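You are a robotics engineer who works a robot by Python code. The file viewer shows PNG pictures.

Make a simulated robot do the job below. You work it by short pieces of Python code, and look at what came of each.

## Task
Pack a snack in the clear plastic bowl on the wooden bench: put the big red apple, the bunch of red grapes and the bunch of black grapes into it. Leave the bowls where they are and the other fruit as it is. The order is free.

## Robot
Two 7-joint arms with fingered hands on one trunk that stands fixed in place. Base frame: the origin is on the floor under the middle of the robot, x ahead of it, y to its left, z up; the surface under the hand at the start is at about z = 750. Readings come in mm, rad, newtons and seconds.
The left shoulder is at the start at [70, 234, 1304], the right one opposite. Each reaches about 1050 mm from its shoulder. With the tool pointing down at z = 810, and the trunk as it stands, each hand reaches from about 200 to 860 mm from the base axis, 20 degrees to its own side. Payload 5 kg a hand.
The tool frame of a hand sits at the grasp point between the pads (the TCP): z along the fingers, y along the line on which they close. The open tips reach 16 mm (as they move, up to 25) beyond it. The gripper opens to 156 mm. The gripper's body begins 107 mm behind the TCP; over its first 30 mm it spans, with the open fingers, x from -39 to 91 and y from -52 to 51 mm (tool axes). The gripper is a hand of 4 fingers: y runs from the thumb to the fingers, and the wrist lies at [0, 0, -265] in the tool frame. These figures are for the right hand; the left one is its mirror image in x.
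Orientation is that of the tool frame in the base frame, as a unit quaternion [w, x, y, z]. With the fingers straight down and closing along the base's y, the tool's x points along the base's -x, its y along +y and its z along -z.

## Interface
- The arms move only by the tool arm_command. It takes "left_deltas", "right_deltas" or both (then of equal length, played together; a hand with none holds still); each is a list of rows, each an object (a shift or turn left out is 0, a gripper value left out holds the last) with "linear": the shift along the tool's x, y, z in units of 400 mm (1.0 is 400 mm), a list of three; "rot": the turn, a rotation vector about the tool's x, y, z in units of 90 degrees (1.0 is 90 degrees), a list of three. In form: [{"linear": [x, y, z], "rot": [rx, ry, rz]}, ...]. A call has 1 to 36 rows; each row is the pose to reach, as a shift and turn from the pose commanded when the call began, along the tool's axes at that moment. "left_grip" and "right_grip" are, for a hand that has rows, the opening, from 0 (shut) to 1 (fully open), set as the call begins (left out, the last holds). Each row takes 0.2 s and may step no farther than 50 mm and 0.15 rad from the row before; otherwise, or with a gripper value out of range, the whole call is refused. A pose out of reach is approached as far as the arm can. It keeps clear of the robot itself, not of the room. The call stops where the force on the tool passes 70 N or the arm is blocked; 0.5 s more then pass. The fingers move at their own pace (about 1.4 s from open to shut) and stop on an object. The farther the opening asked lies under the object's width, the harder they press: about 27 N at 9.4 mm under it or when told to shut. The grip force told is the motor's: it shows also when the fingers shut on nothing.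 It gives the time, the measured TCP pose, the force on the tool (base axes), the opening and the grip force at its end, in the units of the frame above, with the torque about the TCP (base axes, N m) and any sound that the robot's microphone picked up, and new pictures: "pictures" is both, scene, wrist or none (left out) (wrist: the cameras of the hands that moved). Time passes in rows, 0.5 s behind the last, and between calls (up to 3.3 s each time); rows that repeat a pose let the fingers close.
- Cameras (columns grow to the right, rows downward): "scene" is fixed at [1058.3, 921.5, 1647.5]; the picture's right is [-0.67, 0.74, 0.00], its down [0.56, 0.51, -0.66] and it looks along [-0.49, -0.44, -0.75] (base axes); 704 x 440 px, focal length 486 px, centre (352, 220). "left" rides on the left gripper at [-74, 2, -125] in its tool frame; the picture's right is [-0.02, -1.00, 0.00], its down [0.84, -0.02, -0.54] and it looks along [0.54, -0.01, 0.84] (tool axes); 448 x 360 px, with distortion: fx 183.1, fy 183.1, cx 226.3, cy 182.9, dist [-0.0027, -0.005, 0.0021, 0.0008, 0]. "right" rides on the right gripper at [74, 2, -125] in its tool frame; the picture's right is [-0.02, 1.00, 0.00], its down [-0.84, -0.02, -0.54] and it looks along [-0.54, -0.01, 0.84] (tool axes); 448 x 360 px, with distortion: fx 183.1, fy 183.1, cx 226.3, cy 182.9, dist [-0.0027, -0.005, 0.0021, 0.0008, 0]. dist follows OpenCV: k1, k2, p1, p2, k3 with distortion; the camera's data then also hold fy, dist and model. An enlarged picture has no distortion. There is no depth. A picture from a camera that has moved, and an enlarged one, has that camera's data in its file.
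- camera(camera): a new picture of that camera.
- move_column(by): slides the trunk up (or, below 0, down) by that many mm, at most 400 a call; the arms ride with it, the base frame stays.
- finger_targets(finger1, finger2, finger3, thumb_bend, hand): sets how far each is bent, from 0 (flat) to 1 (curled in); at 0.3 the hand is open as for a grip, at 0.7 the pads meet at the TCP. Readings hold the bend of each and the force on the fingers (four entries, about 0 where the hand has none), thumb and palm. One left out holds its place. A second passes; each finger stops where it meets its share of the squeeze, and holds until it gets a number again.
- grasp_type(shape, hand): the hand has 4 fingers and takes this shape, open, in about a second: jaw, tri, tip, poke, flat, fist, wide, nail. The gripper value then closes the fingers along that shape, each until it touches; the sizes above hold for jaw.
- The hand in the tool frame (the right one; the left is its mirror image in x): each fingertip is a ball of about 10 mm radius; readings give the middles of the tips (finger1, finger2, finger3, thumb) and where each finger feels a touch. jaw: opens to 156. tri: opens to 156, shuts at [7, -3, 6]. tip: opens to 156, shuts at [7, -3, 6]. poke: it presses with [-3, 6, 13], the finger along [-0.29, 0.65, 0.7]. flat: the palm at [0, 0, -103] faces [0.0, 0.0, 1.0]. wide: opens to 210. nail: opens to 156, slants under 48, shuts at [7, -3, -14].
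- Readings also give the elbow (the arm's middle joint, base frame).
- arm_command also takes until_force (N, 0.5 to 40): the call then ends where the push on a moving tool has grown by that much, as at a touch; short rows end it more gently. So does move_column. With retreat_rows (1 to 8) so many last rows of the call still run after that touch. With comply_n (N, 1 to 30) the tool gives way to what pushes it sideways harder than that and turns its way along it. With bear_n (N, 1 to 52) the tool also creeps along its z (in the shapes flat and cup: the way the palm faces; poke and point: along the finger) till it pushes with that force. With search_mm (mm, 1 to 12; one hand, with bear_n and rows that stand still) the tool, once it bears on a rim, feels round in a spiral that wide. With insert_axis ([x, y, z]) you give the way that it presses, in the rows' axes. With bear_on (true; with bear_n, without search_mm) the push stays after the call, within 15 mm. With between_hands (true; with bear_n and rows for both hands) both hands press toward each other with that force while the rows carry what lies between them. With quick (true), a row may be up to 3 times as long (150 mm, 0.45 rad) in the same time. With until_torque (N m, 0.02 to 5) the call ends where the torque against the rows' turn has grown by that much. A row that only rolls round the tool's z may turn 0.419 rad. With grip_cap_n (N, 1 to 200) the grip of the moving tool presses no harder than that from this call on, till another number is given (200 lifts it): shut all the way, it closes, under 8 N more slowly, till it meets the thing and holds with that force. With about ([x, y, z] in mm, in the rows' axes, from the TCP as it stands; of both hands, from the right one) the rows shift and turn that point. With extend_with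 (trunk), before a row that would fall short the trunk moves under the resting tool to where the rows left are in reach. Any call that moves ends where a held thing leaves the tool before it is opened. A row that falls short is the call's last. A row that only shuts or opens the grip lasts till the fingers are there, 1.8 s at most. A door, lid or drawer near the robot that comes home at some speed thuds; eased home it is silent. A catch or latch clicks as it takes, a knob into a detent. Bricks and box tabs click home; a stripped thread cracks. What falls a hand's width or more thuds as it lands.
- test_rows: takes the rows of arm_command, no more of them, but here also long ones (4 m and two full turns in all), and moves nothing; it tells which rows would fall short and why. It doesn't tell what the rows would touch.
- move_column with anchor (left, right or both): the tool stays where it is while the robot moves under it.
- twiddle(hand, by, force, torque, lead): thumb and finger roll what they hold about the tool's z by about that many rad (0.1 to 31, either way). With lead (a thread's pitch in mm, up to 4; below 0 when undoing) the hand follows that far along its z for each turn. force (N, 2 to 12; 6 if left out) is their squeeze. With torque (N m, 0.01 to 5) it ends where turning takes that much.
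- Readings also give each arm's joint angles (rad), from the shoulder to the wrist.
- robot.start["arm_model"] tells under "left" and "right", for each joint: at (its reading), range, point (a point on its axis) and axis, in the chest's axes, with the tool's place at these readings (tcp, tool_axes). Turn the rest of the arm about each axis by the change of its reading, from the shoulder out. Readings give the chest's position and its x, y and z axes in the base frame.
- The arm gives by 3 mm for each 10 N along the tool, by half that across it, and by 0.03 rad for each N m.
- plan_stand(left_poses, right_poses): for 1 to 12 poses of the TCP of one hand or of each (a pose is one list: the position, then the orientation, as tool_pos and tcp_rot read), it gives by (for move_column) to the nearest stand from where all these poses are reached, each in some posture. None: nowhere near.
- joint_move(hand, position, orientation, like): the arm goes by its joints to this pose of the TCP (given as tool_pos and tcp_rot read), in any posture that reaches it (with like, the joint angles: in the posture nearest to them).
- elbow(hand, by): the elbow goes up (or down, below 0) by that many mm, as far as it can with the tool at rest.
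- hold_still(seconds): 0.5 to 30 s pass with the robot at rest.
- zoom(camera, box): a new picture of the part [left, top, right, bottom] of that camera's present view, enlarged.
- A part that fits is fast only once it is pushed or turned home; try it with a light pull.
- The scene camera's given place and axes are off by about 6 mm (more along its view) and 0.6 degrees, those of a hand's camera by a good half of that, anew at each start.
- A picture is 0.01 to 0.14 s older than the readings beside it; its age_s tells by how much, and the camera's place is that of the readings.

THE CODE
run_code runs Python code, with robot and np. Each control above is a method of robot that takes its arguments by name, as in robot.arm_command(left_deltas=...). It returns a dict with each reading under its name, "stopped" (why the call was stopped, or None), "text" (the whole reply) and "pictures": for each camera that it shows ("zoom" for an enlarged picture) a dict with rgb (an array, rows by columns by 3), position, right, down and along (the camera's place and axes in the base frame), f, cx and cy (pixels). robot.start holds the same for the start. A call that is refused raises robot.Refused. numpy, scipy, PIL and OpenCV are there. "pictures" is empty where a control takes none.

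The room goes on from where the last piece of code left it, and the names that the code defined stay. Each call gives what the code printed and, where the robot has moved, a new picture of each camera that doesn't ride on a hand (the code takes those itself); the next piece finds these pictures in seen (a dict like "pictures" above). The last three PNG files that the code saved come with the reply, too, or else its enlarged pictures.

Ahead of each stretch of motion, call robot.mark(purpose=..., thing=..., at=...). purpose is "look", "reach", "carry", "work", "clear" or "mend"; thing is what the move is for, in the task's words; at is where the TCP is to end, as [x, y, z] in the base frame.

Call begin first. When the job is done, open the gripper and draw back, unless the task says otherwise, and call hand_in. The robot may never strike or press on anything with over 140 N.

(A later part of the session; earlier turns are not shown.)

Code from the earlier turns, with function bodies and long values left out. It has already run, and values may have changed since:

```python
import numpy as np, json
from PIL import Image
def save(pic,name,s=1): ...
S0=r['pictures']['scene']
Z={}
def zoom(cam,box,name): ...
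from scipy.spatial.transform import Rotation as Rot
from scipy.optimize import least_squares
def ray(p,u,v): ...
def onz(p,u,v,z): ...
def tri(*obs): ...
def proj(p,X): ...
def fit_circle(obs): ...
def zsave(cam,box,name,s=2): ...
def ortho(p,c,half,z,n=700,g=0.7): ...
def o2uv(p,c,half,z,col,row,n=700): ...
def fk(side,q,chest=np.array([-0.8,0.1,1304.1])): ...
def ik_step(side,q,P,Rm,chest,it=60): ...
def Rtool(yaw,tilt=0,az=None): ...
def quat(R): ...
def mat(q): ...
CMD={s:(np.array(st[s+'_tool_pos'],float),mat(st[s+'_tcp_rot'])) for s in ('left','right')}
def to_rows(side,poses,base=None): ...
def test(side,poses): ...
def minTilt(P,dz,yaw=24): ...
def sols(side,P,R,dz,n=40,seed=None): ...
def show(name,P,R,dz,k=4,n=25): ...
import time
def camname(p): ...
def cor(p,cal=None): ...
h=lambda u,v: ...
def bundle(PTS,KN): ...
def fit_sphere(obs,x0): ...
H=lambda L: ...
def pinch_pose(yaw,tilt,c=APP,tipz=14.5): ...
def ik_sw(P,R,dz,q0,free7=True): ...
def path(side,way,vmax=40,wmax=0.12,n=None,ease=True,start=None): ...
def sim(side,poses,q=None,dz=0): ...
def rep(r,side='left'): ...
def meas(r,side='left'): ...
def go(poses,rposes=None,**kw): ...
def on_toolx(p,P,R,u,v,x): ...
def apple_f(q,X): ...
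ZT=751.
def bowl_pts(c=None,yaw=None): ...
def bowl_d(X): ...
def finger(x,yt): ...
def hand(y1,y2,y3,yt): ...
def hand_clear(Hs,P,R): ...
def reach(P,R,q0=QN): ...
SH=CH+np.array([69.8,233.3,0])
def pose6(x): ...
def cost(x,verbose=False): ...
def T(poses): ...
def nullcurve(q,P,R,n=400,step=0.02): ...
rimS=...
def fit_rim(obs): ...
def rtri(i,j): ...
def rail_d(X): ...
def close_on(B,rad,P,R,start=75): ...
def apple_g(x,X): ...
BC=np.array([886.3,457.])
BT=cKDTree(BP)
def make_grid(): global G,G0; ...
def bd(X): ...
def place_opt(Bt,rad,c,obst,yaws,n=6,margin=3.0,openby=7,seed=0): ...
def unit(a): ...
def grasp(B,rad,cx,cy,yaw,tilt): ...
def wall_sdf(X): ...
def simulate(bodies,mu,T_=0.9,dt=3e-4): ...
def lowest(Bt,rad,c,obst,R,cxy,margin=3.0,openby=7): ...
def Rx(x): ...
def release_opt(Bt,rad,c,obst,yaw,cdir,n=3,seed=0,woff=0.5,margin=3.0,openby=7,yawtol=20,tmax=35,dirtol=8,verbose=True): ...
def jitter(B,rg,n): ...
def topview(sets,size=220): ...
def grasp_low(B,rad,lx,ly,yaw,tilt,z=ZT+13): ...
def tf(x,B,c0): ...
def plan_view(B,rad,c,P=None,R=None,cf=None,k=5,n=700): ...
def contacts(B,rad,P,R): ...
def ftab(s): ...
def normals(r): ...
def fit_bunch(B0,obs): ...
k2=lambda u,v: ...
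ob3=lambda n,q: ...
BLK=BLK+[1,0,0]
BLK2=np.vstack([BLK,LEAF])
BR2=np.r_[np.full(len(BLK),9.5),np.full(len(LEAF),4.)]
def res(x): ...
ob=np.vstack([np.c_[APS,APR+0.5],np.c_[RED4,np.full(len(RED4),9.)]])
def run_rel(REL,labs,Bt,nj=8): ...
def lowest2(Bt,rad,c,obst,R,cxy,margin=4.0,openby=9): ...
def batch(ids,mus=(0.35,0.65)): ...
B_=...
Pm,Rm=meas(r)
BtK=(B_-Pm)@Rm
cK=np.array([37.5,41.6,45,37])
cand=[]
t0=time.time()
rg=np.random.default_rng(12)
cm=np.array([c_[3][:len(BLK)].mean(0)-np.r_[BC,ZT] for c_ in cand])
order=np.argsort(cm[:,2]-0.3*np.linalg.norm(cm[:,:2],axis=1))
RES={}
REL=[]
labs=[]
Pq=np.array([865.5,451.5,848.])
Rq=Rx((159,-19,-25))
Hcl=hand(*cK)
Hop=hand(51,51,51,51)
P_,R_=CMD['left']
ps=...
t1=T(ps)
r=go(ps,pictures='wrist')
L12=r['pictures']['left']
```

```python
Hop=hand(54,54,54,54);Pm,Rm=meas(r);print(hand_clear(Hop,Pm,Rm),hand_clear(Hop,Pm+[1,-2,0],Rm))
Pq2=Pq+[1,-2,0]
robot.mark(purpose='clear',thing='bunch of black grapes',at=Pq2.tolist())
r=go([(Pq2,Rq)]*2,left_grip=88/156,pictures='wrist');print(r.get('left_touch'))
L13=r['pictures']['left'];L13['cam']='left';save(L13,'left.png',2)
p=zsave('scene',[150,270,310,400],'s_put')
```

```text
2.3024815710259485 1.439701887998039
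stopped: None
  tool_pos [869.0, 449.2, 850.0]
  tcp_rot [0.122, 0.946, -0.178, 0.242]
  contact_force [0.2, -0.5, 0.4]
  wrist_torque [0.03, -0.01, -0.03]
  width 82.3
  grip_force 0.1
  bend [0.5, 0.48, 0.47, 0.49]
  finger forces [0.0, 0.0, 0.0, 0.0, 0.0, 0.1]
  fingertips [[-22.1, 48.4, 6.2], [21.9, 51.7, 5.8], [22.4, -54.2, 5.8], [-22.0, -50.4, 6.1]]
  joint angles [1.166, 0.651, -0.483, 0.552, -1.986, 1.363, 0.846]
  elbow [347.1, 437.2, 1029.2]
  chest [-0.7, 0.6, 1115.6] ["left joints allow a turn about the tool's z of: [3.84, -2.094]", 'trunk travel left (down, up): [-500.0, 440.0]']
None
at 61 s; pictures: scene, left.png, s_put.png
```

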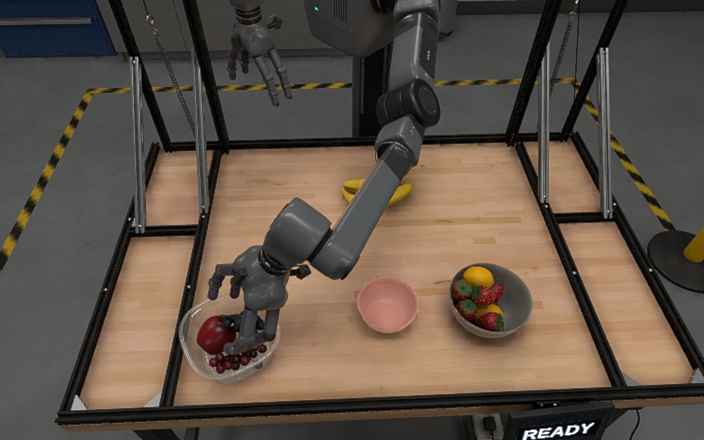

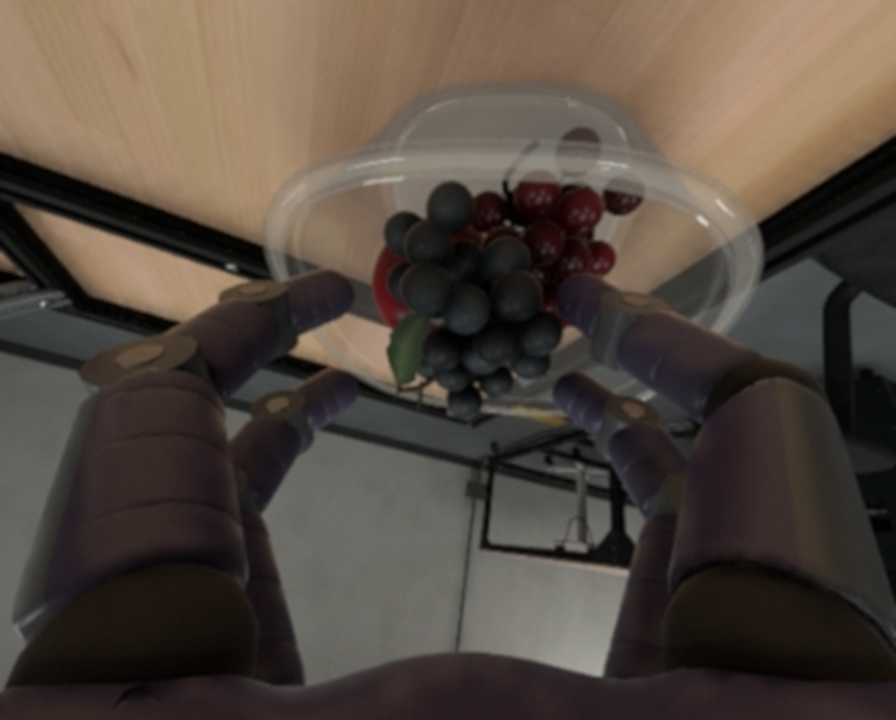

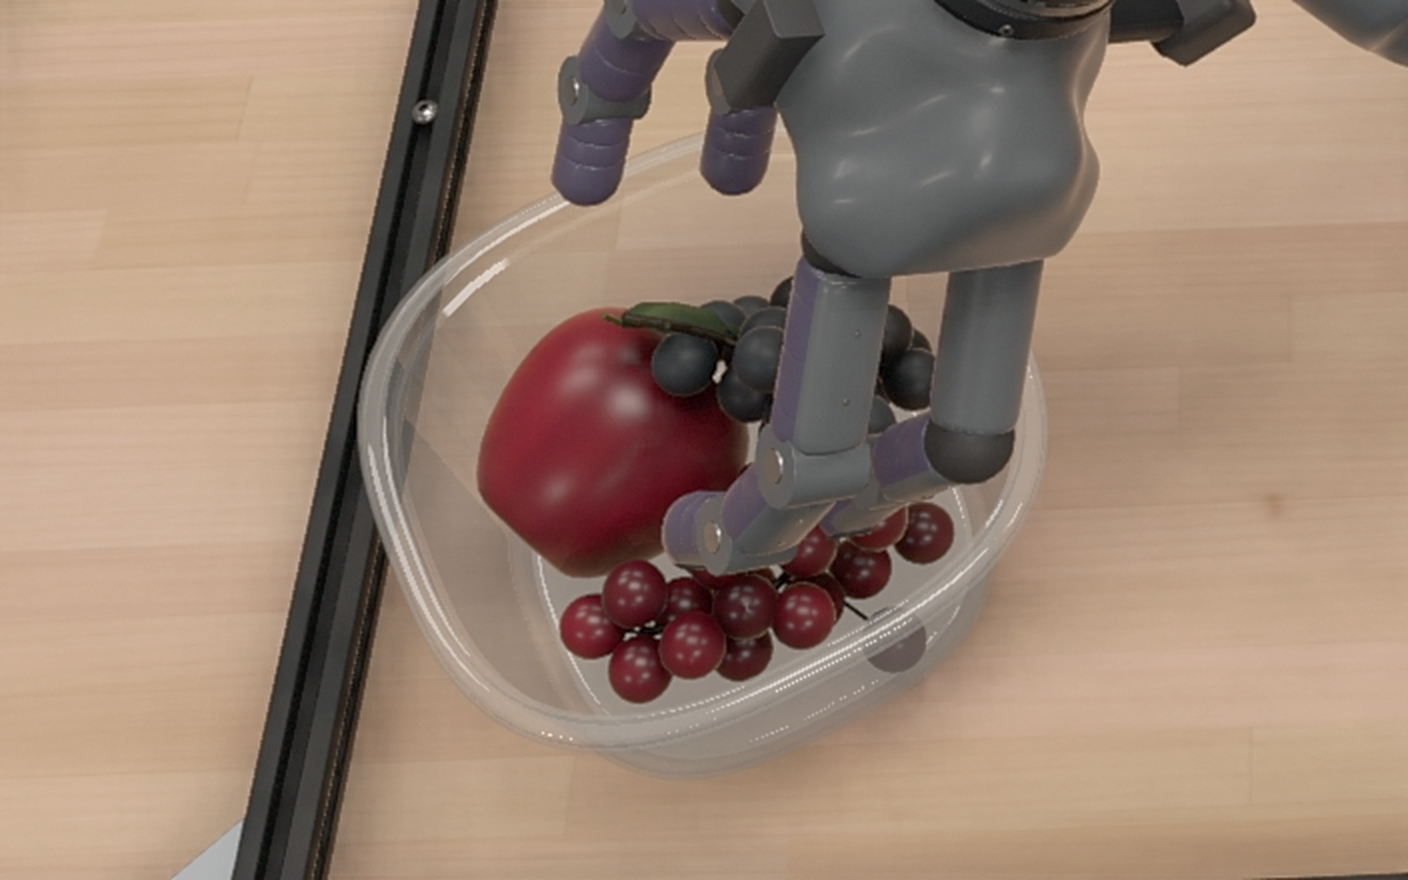

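```python
p=zsave('left',[165,75,315,220],'l_b4');p['cam']='left'
Pm,Rm=meas(r)
for t in r['left_fingertips']: print(np.round(Pm+Rm@np.array(t)-np.r_[BC,ZT]))
B0=Pm+[-5,-8,-25]+BtK@Rm.T
B5=fit_bunch(B0,[(cor(L13),{0:(450,204),1:(406,232),3:(428,242),4:(426,290),5:(467,309),6:(517,297),16:(506,260),7:(495,342),8:(540,333),9:(441,349),11:(531,364),12:(453,374),13:(464,402),14:(497,382)}),(cor(Z['s_put']),{17:(684,364),13:(765,358)})])
print(np.round(B5[:len(BLK)].mean(0)-np.r_[BC,ZT]),(B5[:,2]+BR2).max()-ZT,(B5[:,2]-BR2).min()-ZT)
Hn=hand(48.4,51.7,54.2,50.4)
for nm,d in (('up',np.array([0,0,1.])),('tool',-Rm[:,2]),('half',(np.array([0,0,1.])-Rm[:,2])/1.93)):
    out=[]
    for s_ in (0,10,20,30,45,60,80):
        X=Pm+s_*d+Hn[:,:3]@Rm.T;out.append((round((np.linalg.norm(X[:,None]-B5[None],axis=2)-BR2-Hn[:,3:4]).min()),round((BT.query(X)[0]-Hn[:,3]).min())))
    print(nm,out)
```

```text
[-52. -48.  90.]
[-17. -63. 113.]
[25. 33. 97.]
[-13.  42.  75.]
[ 0.16 11.42  5.15] [22.9   4.62 11.6 ] 46.36718910180892
[-23.   0.  84.] 112.80113644083201 52.49515600968289
up [(3, 6), (-3, 12), (-5, 20), (-1, 29), (10, 43), (24, 57), (43, 73)]
tool [(3, 6), (-1, 11), (-2, 18), (2, 24), (14, 29), (27, 36), (46, 50)]
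half [(3, 6), (-2, 12), (-4, 20), (-1, 28), (11, 39), (24, 48), (44, 63)]
at 61 s; pictures: l_b4.png
```

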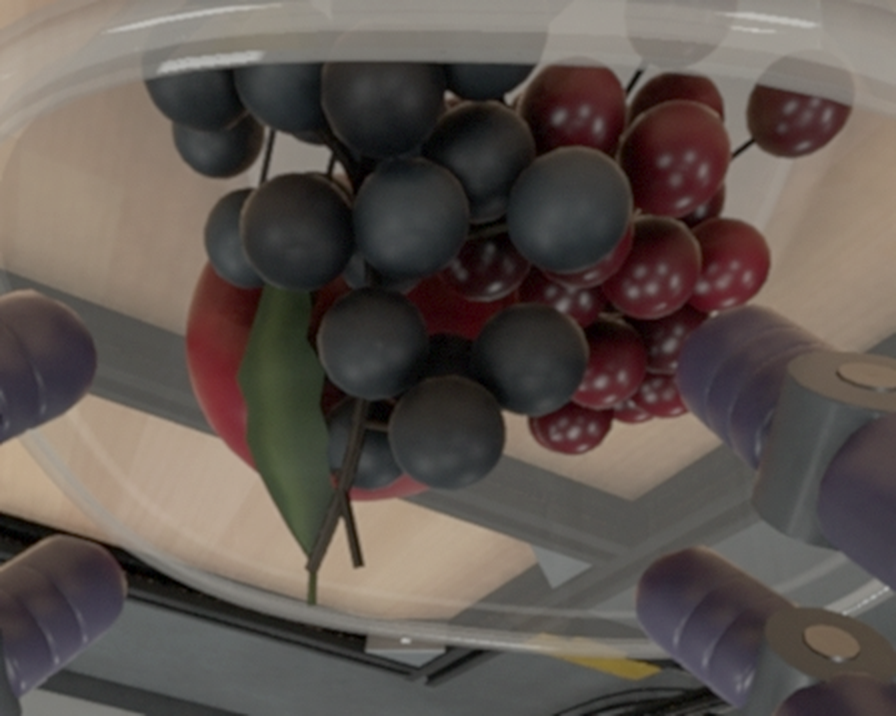

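```python
p=zsave('scene',[150,270,310,400],'s_put2')
c0=B0.mean(0);B0r=c0+[-10,-10,-15]+(B0-c0)@Rot.from_rotvec(unit(-110)*np.radians(-0)).as_matrix().T
best=None
for ang in (-50,0,50):
    B0r=c0+[-10,-10,-15]+(B0-c0)@Rot.from_rotvec(Rm[:,1]*np.radians(ang)).as_matrix().T
    B5=fit_bunch(B0r,[(cor(Z['l_b4']),{9:(298,231),10:(411,218),11:(569,208),19:(480,160),7:(384,97),12:(373,343),13:(447,431),14:(530,357),17:(372,440),15:(247,238),2:(218,135)}),(cor(Z['s_put2']),{17:(684,364),13:(765,358)})])
print(np.round(B5[:len(BLK)].mean(0)-np.r_[BC,ZT]),(B5[:,2]+BR2).max()-ZT,(B5[:,2]-BR2).min()-ZT,'berries below rim',(B5[:len(BLK),2]<ZT+80).sum(),len(BLK))
for nm,d in (('up',np.array([0,0,1.])),('tool',-Rm[:,2]),('half',(np.array([0,0,1.])-Rm[:,2])/1.93)):
    out=[]
    for s_ in (0,10,20,30,45,60,80):
        X=Pm+s_*d+Hn[:,:3]@Rm.T;out.append((round((np.linalg.norm(X[:,None]-B5[None],axis=2)-BR2-Hn[:,3:4]).min()),round((BT.query(X)[0]-Hn[:,3]).min())))
    print(nm,out)
```

```text
[-9.81 21.18 -3.79] [ -5.32 -66.97  47.44] 18.023093724791963
[-9.81 21.18 -3.79] [ -2.97 -16.    43.72] 18.02304051182069
[-9.81 21.18 -3.79] [-0.37 34.18 34.63] 18.023096519126344
[-45.  -7.  51.] 105.63464745439944 6.871207945789479 berries below rim 21 22
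up [(6, 6), (9, 12), (15, 20), (21, 29), (30, 43), (41, 57), (58, 73)]
tool [(6, 6), (10, 11), (17, 18), (25, 24), (37, 29), (49, 36), (67, 50)]
half [(6, 6), (10, 12), (16, 20), (24, 28), (33, 39), (45, 48), (62, 63)]
at 61 s; pictures: s_put2.png
```

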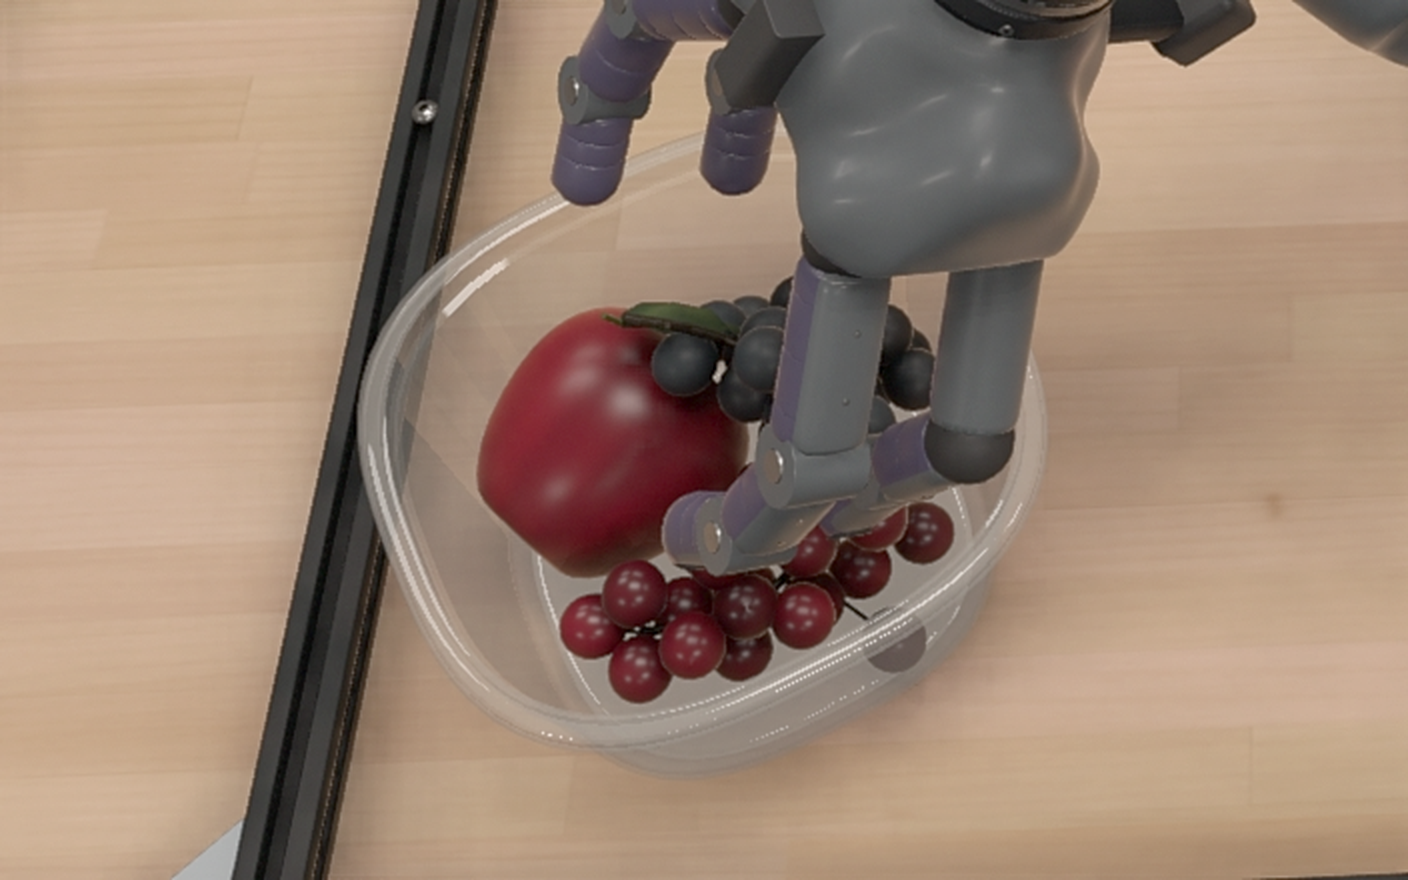

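```python
P_,R_=CMD['left'];d=(np.array([0,0,1.])-R_[:,2]);d/=np.linalg.norm(d)
Pe=np.array([735,450,985.])
robot.mark(purpose='clear',thing='bunch of black grapes',at=Pe.tolist())
ps=[(P_+s_*d,R_) for s_ in (8,24,46,66)]
ps2=path('left',[((800,455,950),R_),(Pe,R_)],vmax=34,start=ps[-1])
t1=T(ps+ps2);print(t1);assert 'every' in t1
r=go(ps)
if not r['stopped']:
    r=go(ps2,left_grip=1.0,pictures='wrist')
L14=r['pictures']['left'];L14['cam']='left';save(L14,'left.png',2)
p=zsave('scene',[170,283,290,393],'s_end')
p=zsave('scene',[432,262,549,335],'s_fruit_end')
```

```text
every row is in reach
stopped: None
  tool_pos [853.8, 461.1, 912.1]
  tcp_rot [0.121, 0.946, -0.177, 0.242]
  contact_force [-0.4, 0.9, -0.2]
  wrist_torque [-0.03, 0.0, -0.03]
  width 88.1
  grip_force 0.1
  bend [0.47, 0.47, 0.47, 0.47]
  finger forces [0.1, 0.0, 0.0, 0.0, 0.1, 0.1]
  fingertips [[-22.8, 53.8, 8.0], [22.1, 54.0, 7.5], [22.9, -53.9, 5.8], [-21.9, -54.2, 6.6]]
  joint angles [1.204, 0.7, -0.45, 0.642, -2.011, 1.475, 0.901]
  elbow [339.2, 447.6, 1041.4]
  chest [0.8, 0.1, 1113.3] ["left joints allow a turn about the tool's z of: [3.84, -2.094]", 'trunk travel left (down, up): [-500.0, 440.0]']
stopped: None
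  tool_pos [735.6, 450.0, 985.0]
  tcp_rot [0.123, 0.946, -0.173, 0.245]
  contact_force [-0.4, 0.1, -0.3]
  wrist_torque [0.0, 0.01, 0.01]
  width 156.1
  grip_force 0.0
  bend [0.3, 0.3, 0.3, 0.3]
  finger forces [0.1, 0.0, 0.1, 0.1, 0.0, 0.0]
  fingertips [[-22.0, 87.8, 5.9], [22.1, 88.4, 7.2], [21.6, -87.9, 5.6], [-21.8, -88.8, 7.4]]
  joint angles [0.915, 0.998, -0.326, 1.237, -1.792, 1.613, 1.18]
  elbow [244.8, 525.7, 1012.5]
  chest [0.7, 0.1, 1113.3] ["left joints allow a turn about the tool's z of: [4.189, -2.094]", 'trunk travel left (down, up): [-500.0, 440.0]']
at 64 s; pictures: scene, left.png, s_end.png, s_fruit_end.png
```

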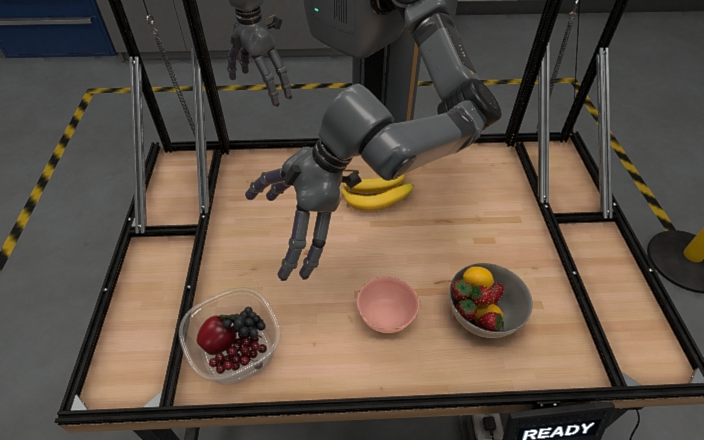

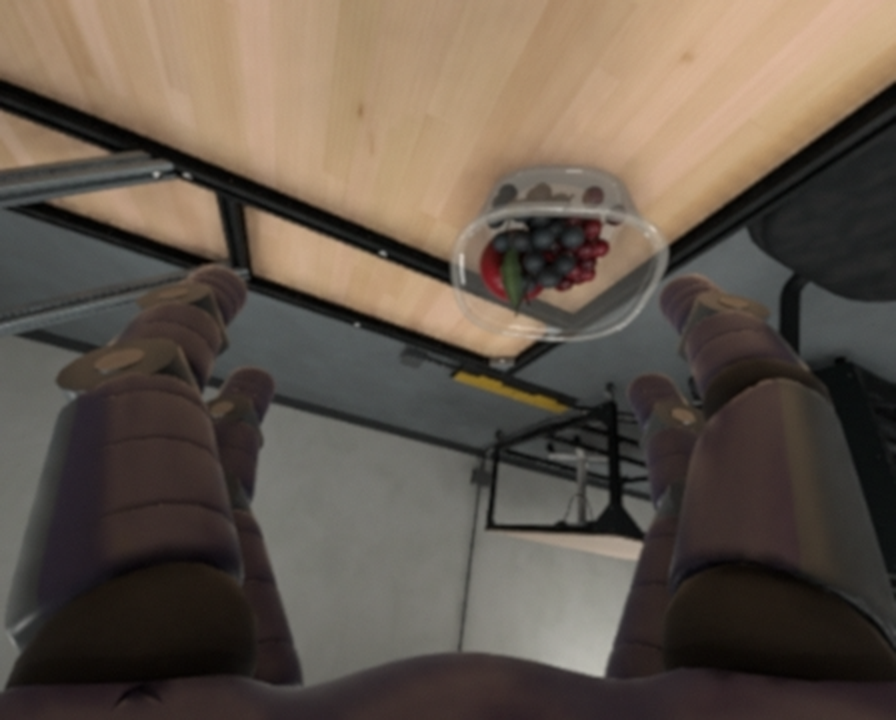

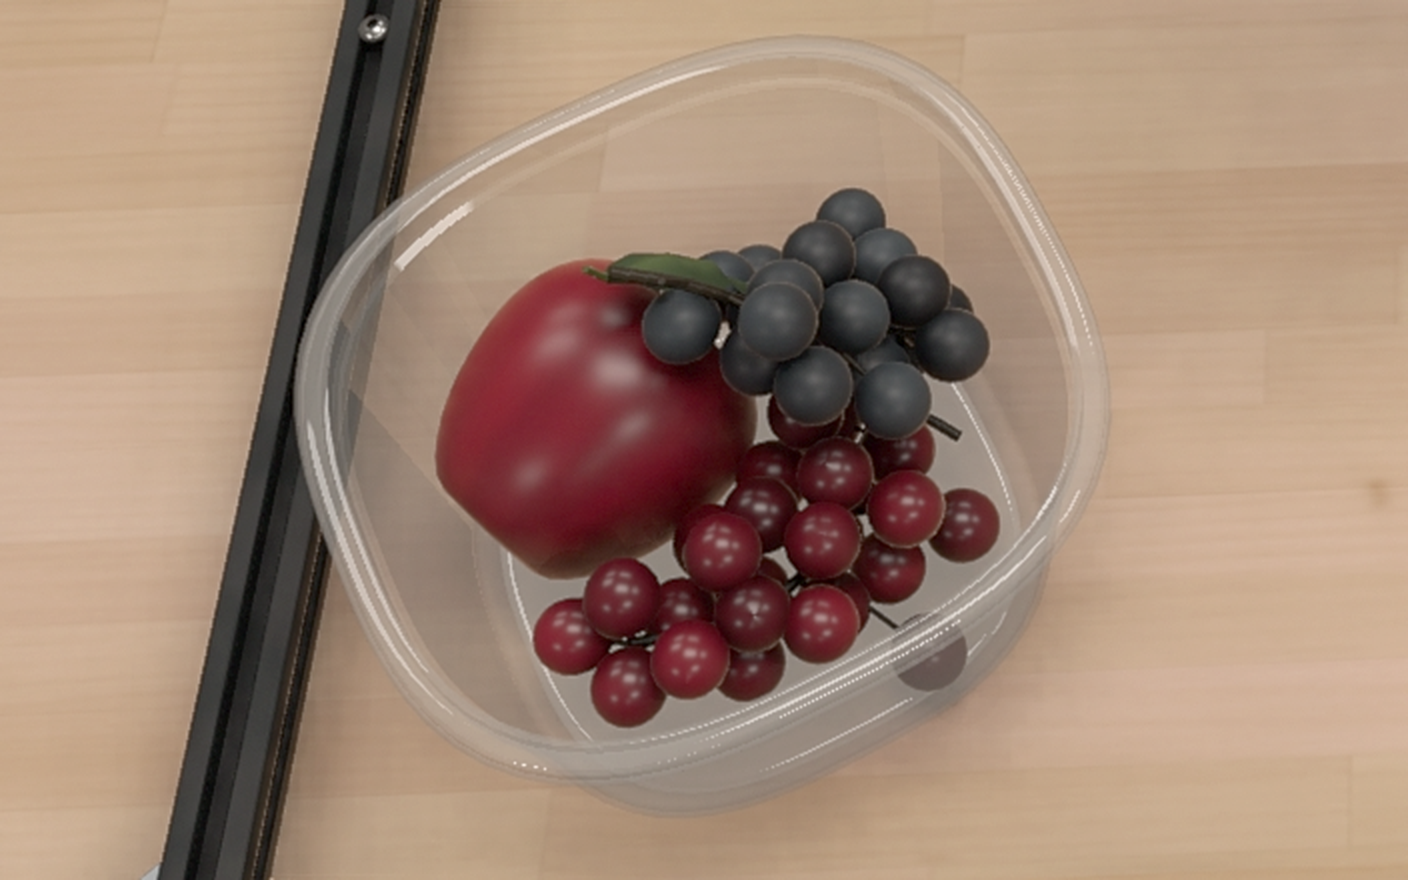

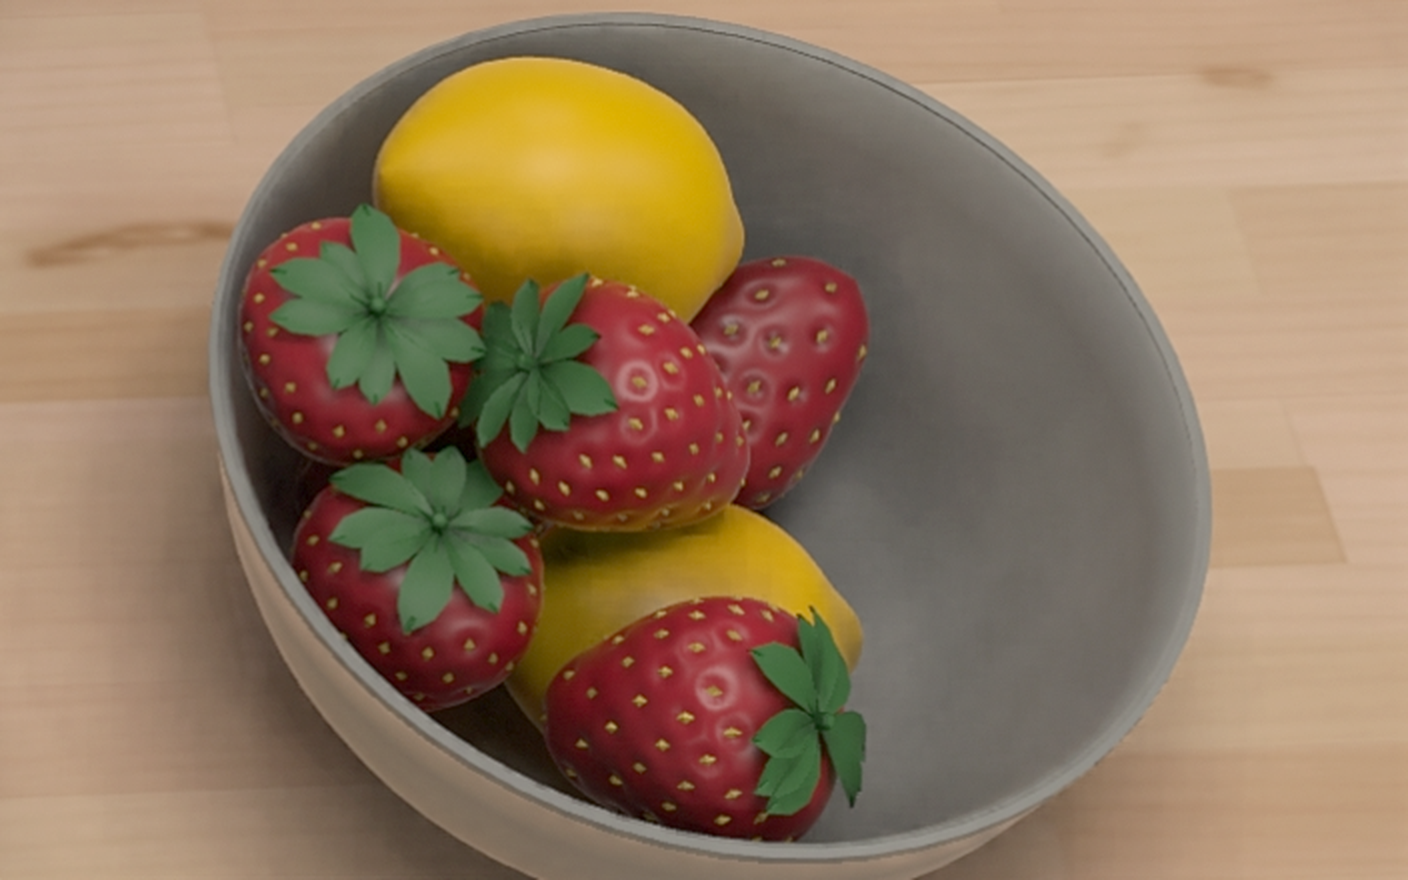

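```python
SE=cor(Z['s_end'])
B6=fit_bunch(B5,[(SE,{17:(681,326),13:(778,320),14:(813,384),11:(893,399),8:(952,344),7:(914,290),10:(853,316),9:(819,254),4:(851,220),5:(885,260)}),(cor(Z['l_b4']),{9:(298,231),10:(411,218),11:(569,208),19:(480,160),7:(384,97),12:(373,343),13:(447,431),14:(530,357),17:(372,440)})])
print('black middle rel. bowl',np.round(B6[:len(BLK)].mean(0)-np.r_[BC,ZT]),'top',round((B6[:,2]+BR2).max()-ZT))
rimE=H([(294,395),(310,305),(375,220),(485,143),(625,80),(745,42),(815,36),(905,56),(990,118),(1060,238),(1108,385),(1102,465),(1060,545),(555,783),(475,770),(405,720),(340,598),(304,485)])
def rim_at(p,pts,z=832):
    def res(q):
        o=[]
        for u,v in pts:
            X=onz(p,u,v,z);D=(X[:2]-q[:2])@Rot.from_euler('z',q[2],degrees=True).as_matrix()[:2,:2];o.append((np.abs(D)**2.85).sum()**(1/2.85)-q[3])
        return o
    return least_squares(res,[887,460,-20,87]).x
a,b=rim_at(cor(Z['s_clear2']),rimS),rim_at(SE,rimE);print(a,b,np.linalg.norm(a[:2]-b[:2]))
SN=robot.camera(camera='scene')['pictures']['scene']
Image.fromarray(np.vstack([np.asarray(S0['rgb']),np.asarray(SN['rgb'])]).astype(np.uint8)).save('cmp.png')
```

```text
[ 2.25 -0.84 -0.35] [ 1.56 -4.02  5.44] 2.239830922546222
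black middle rel. bowl [-43.  -9.  50.] top 107
[887.01 459.92 -21.2   87.43] [883.5  457.26 -19.24  87.97] 4.403962155877849
at 64 s; pictures: cmp.png
```

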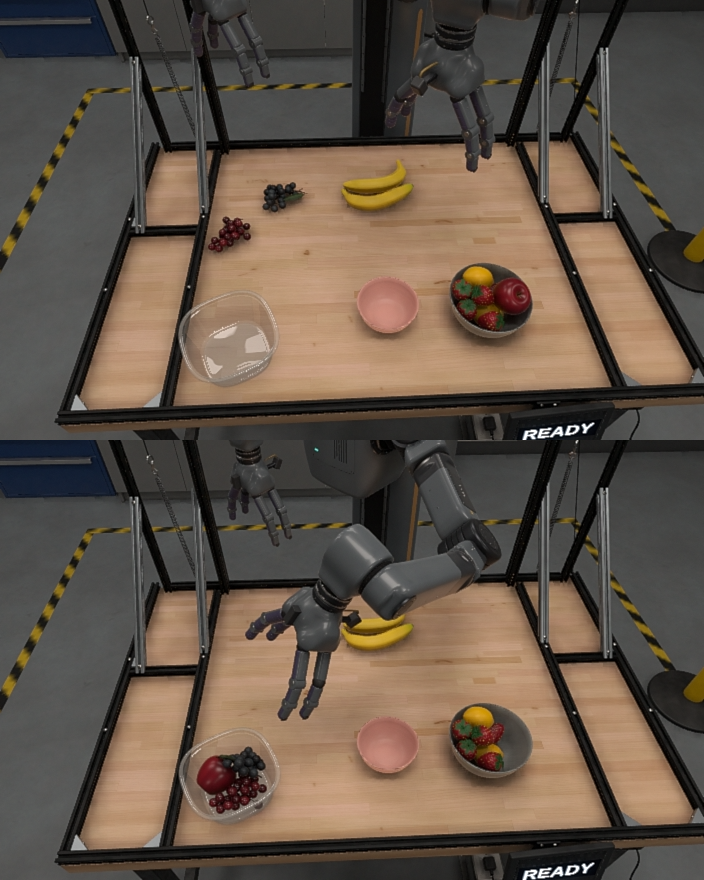

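Request:
hand_in()

```text
Handed in.
```

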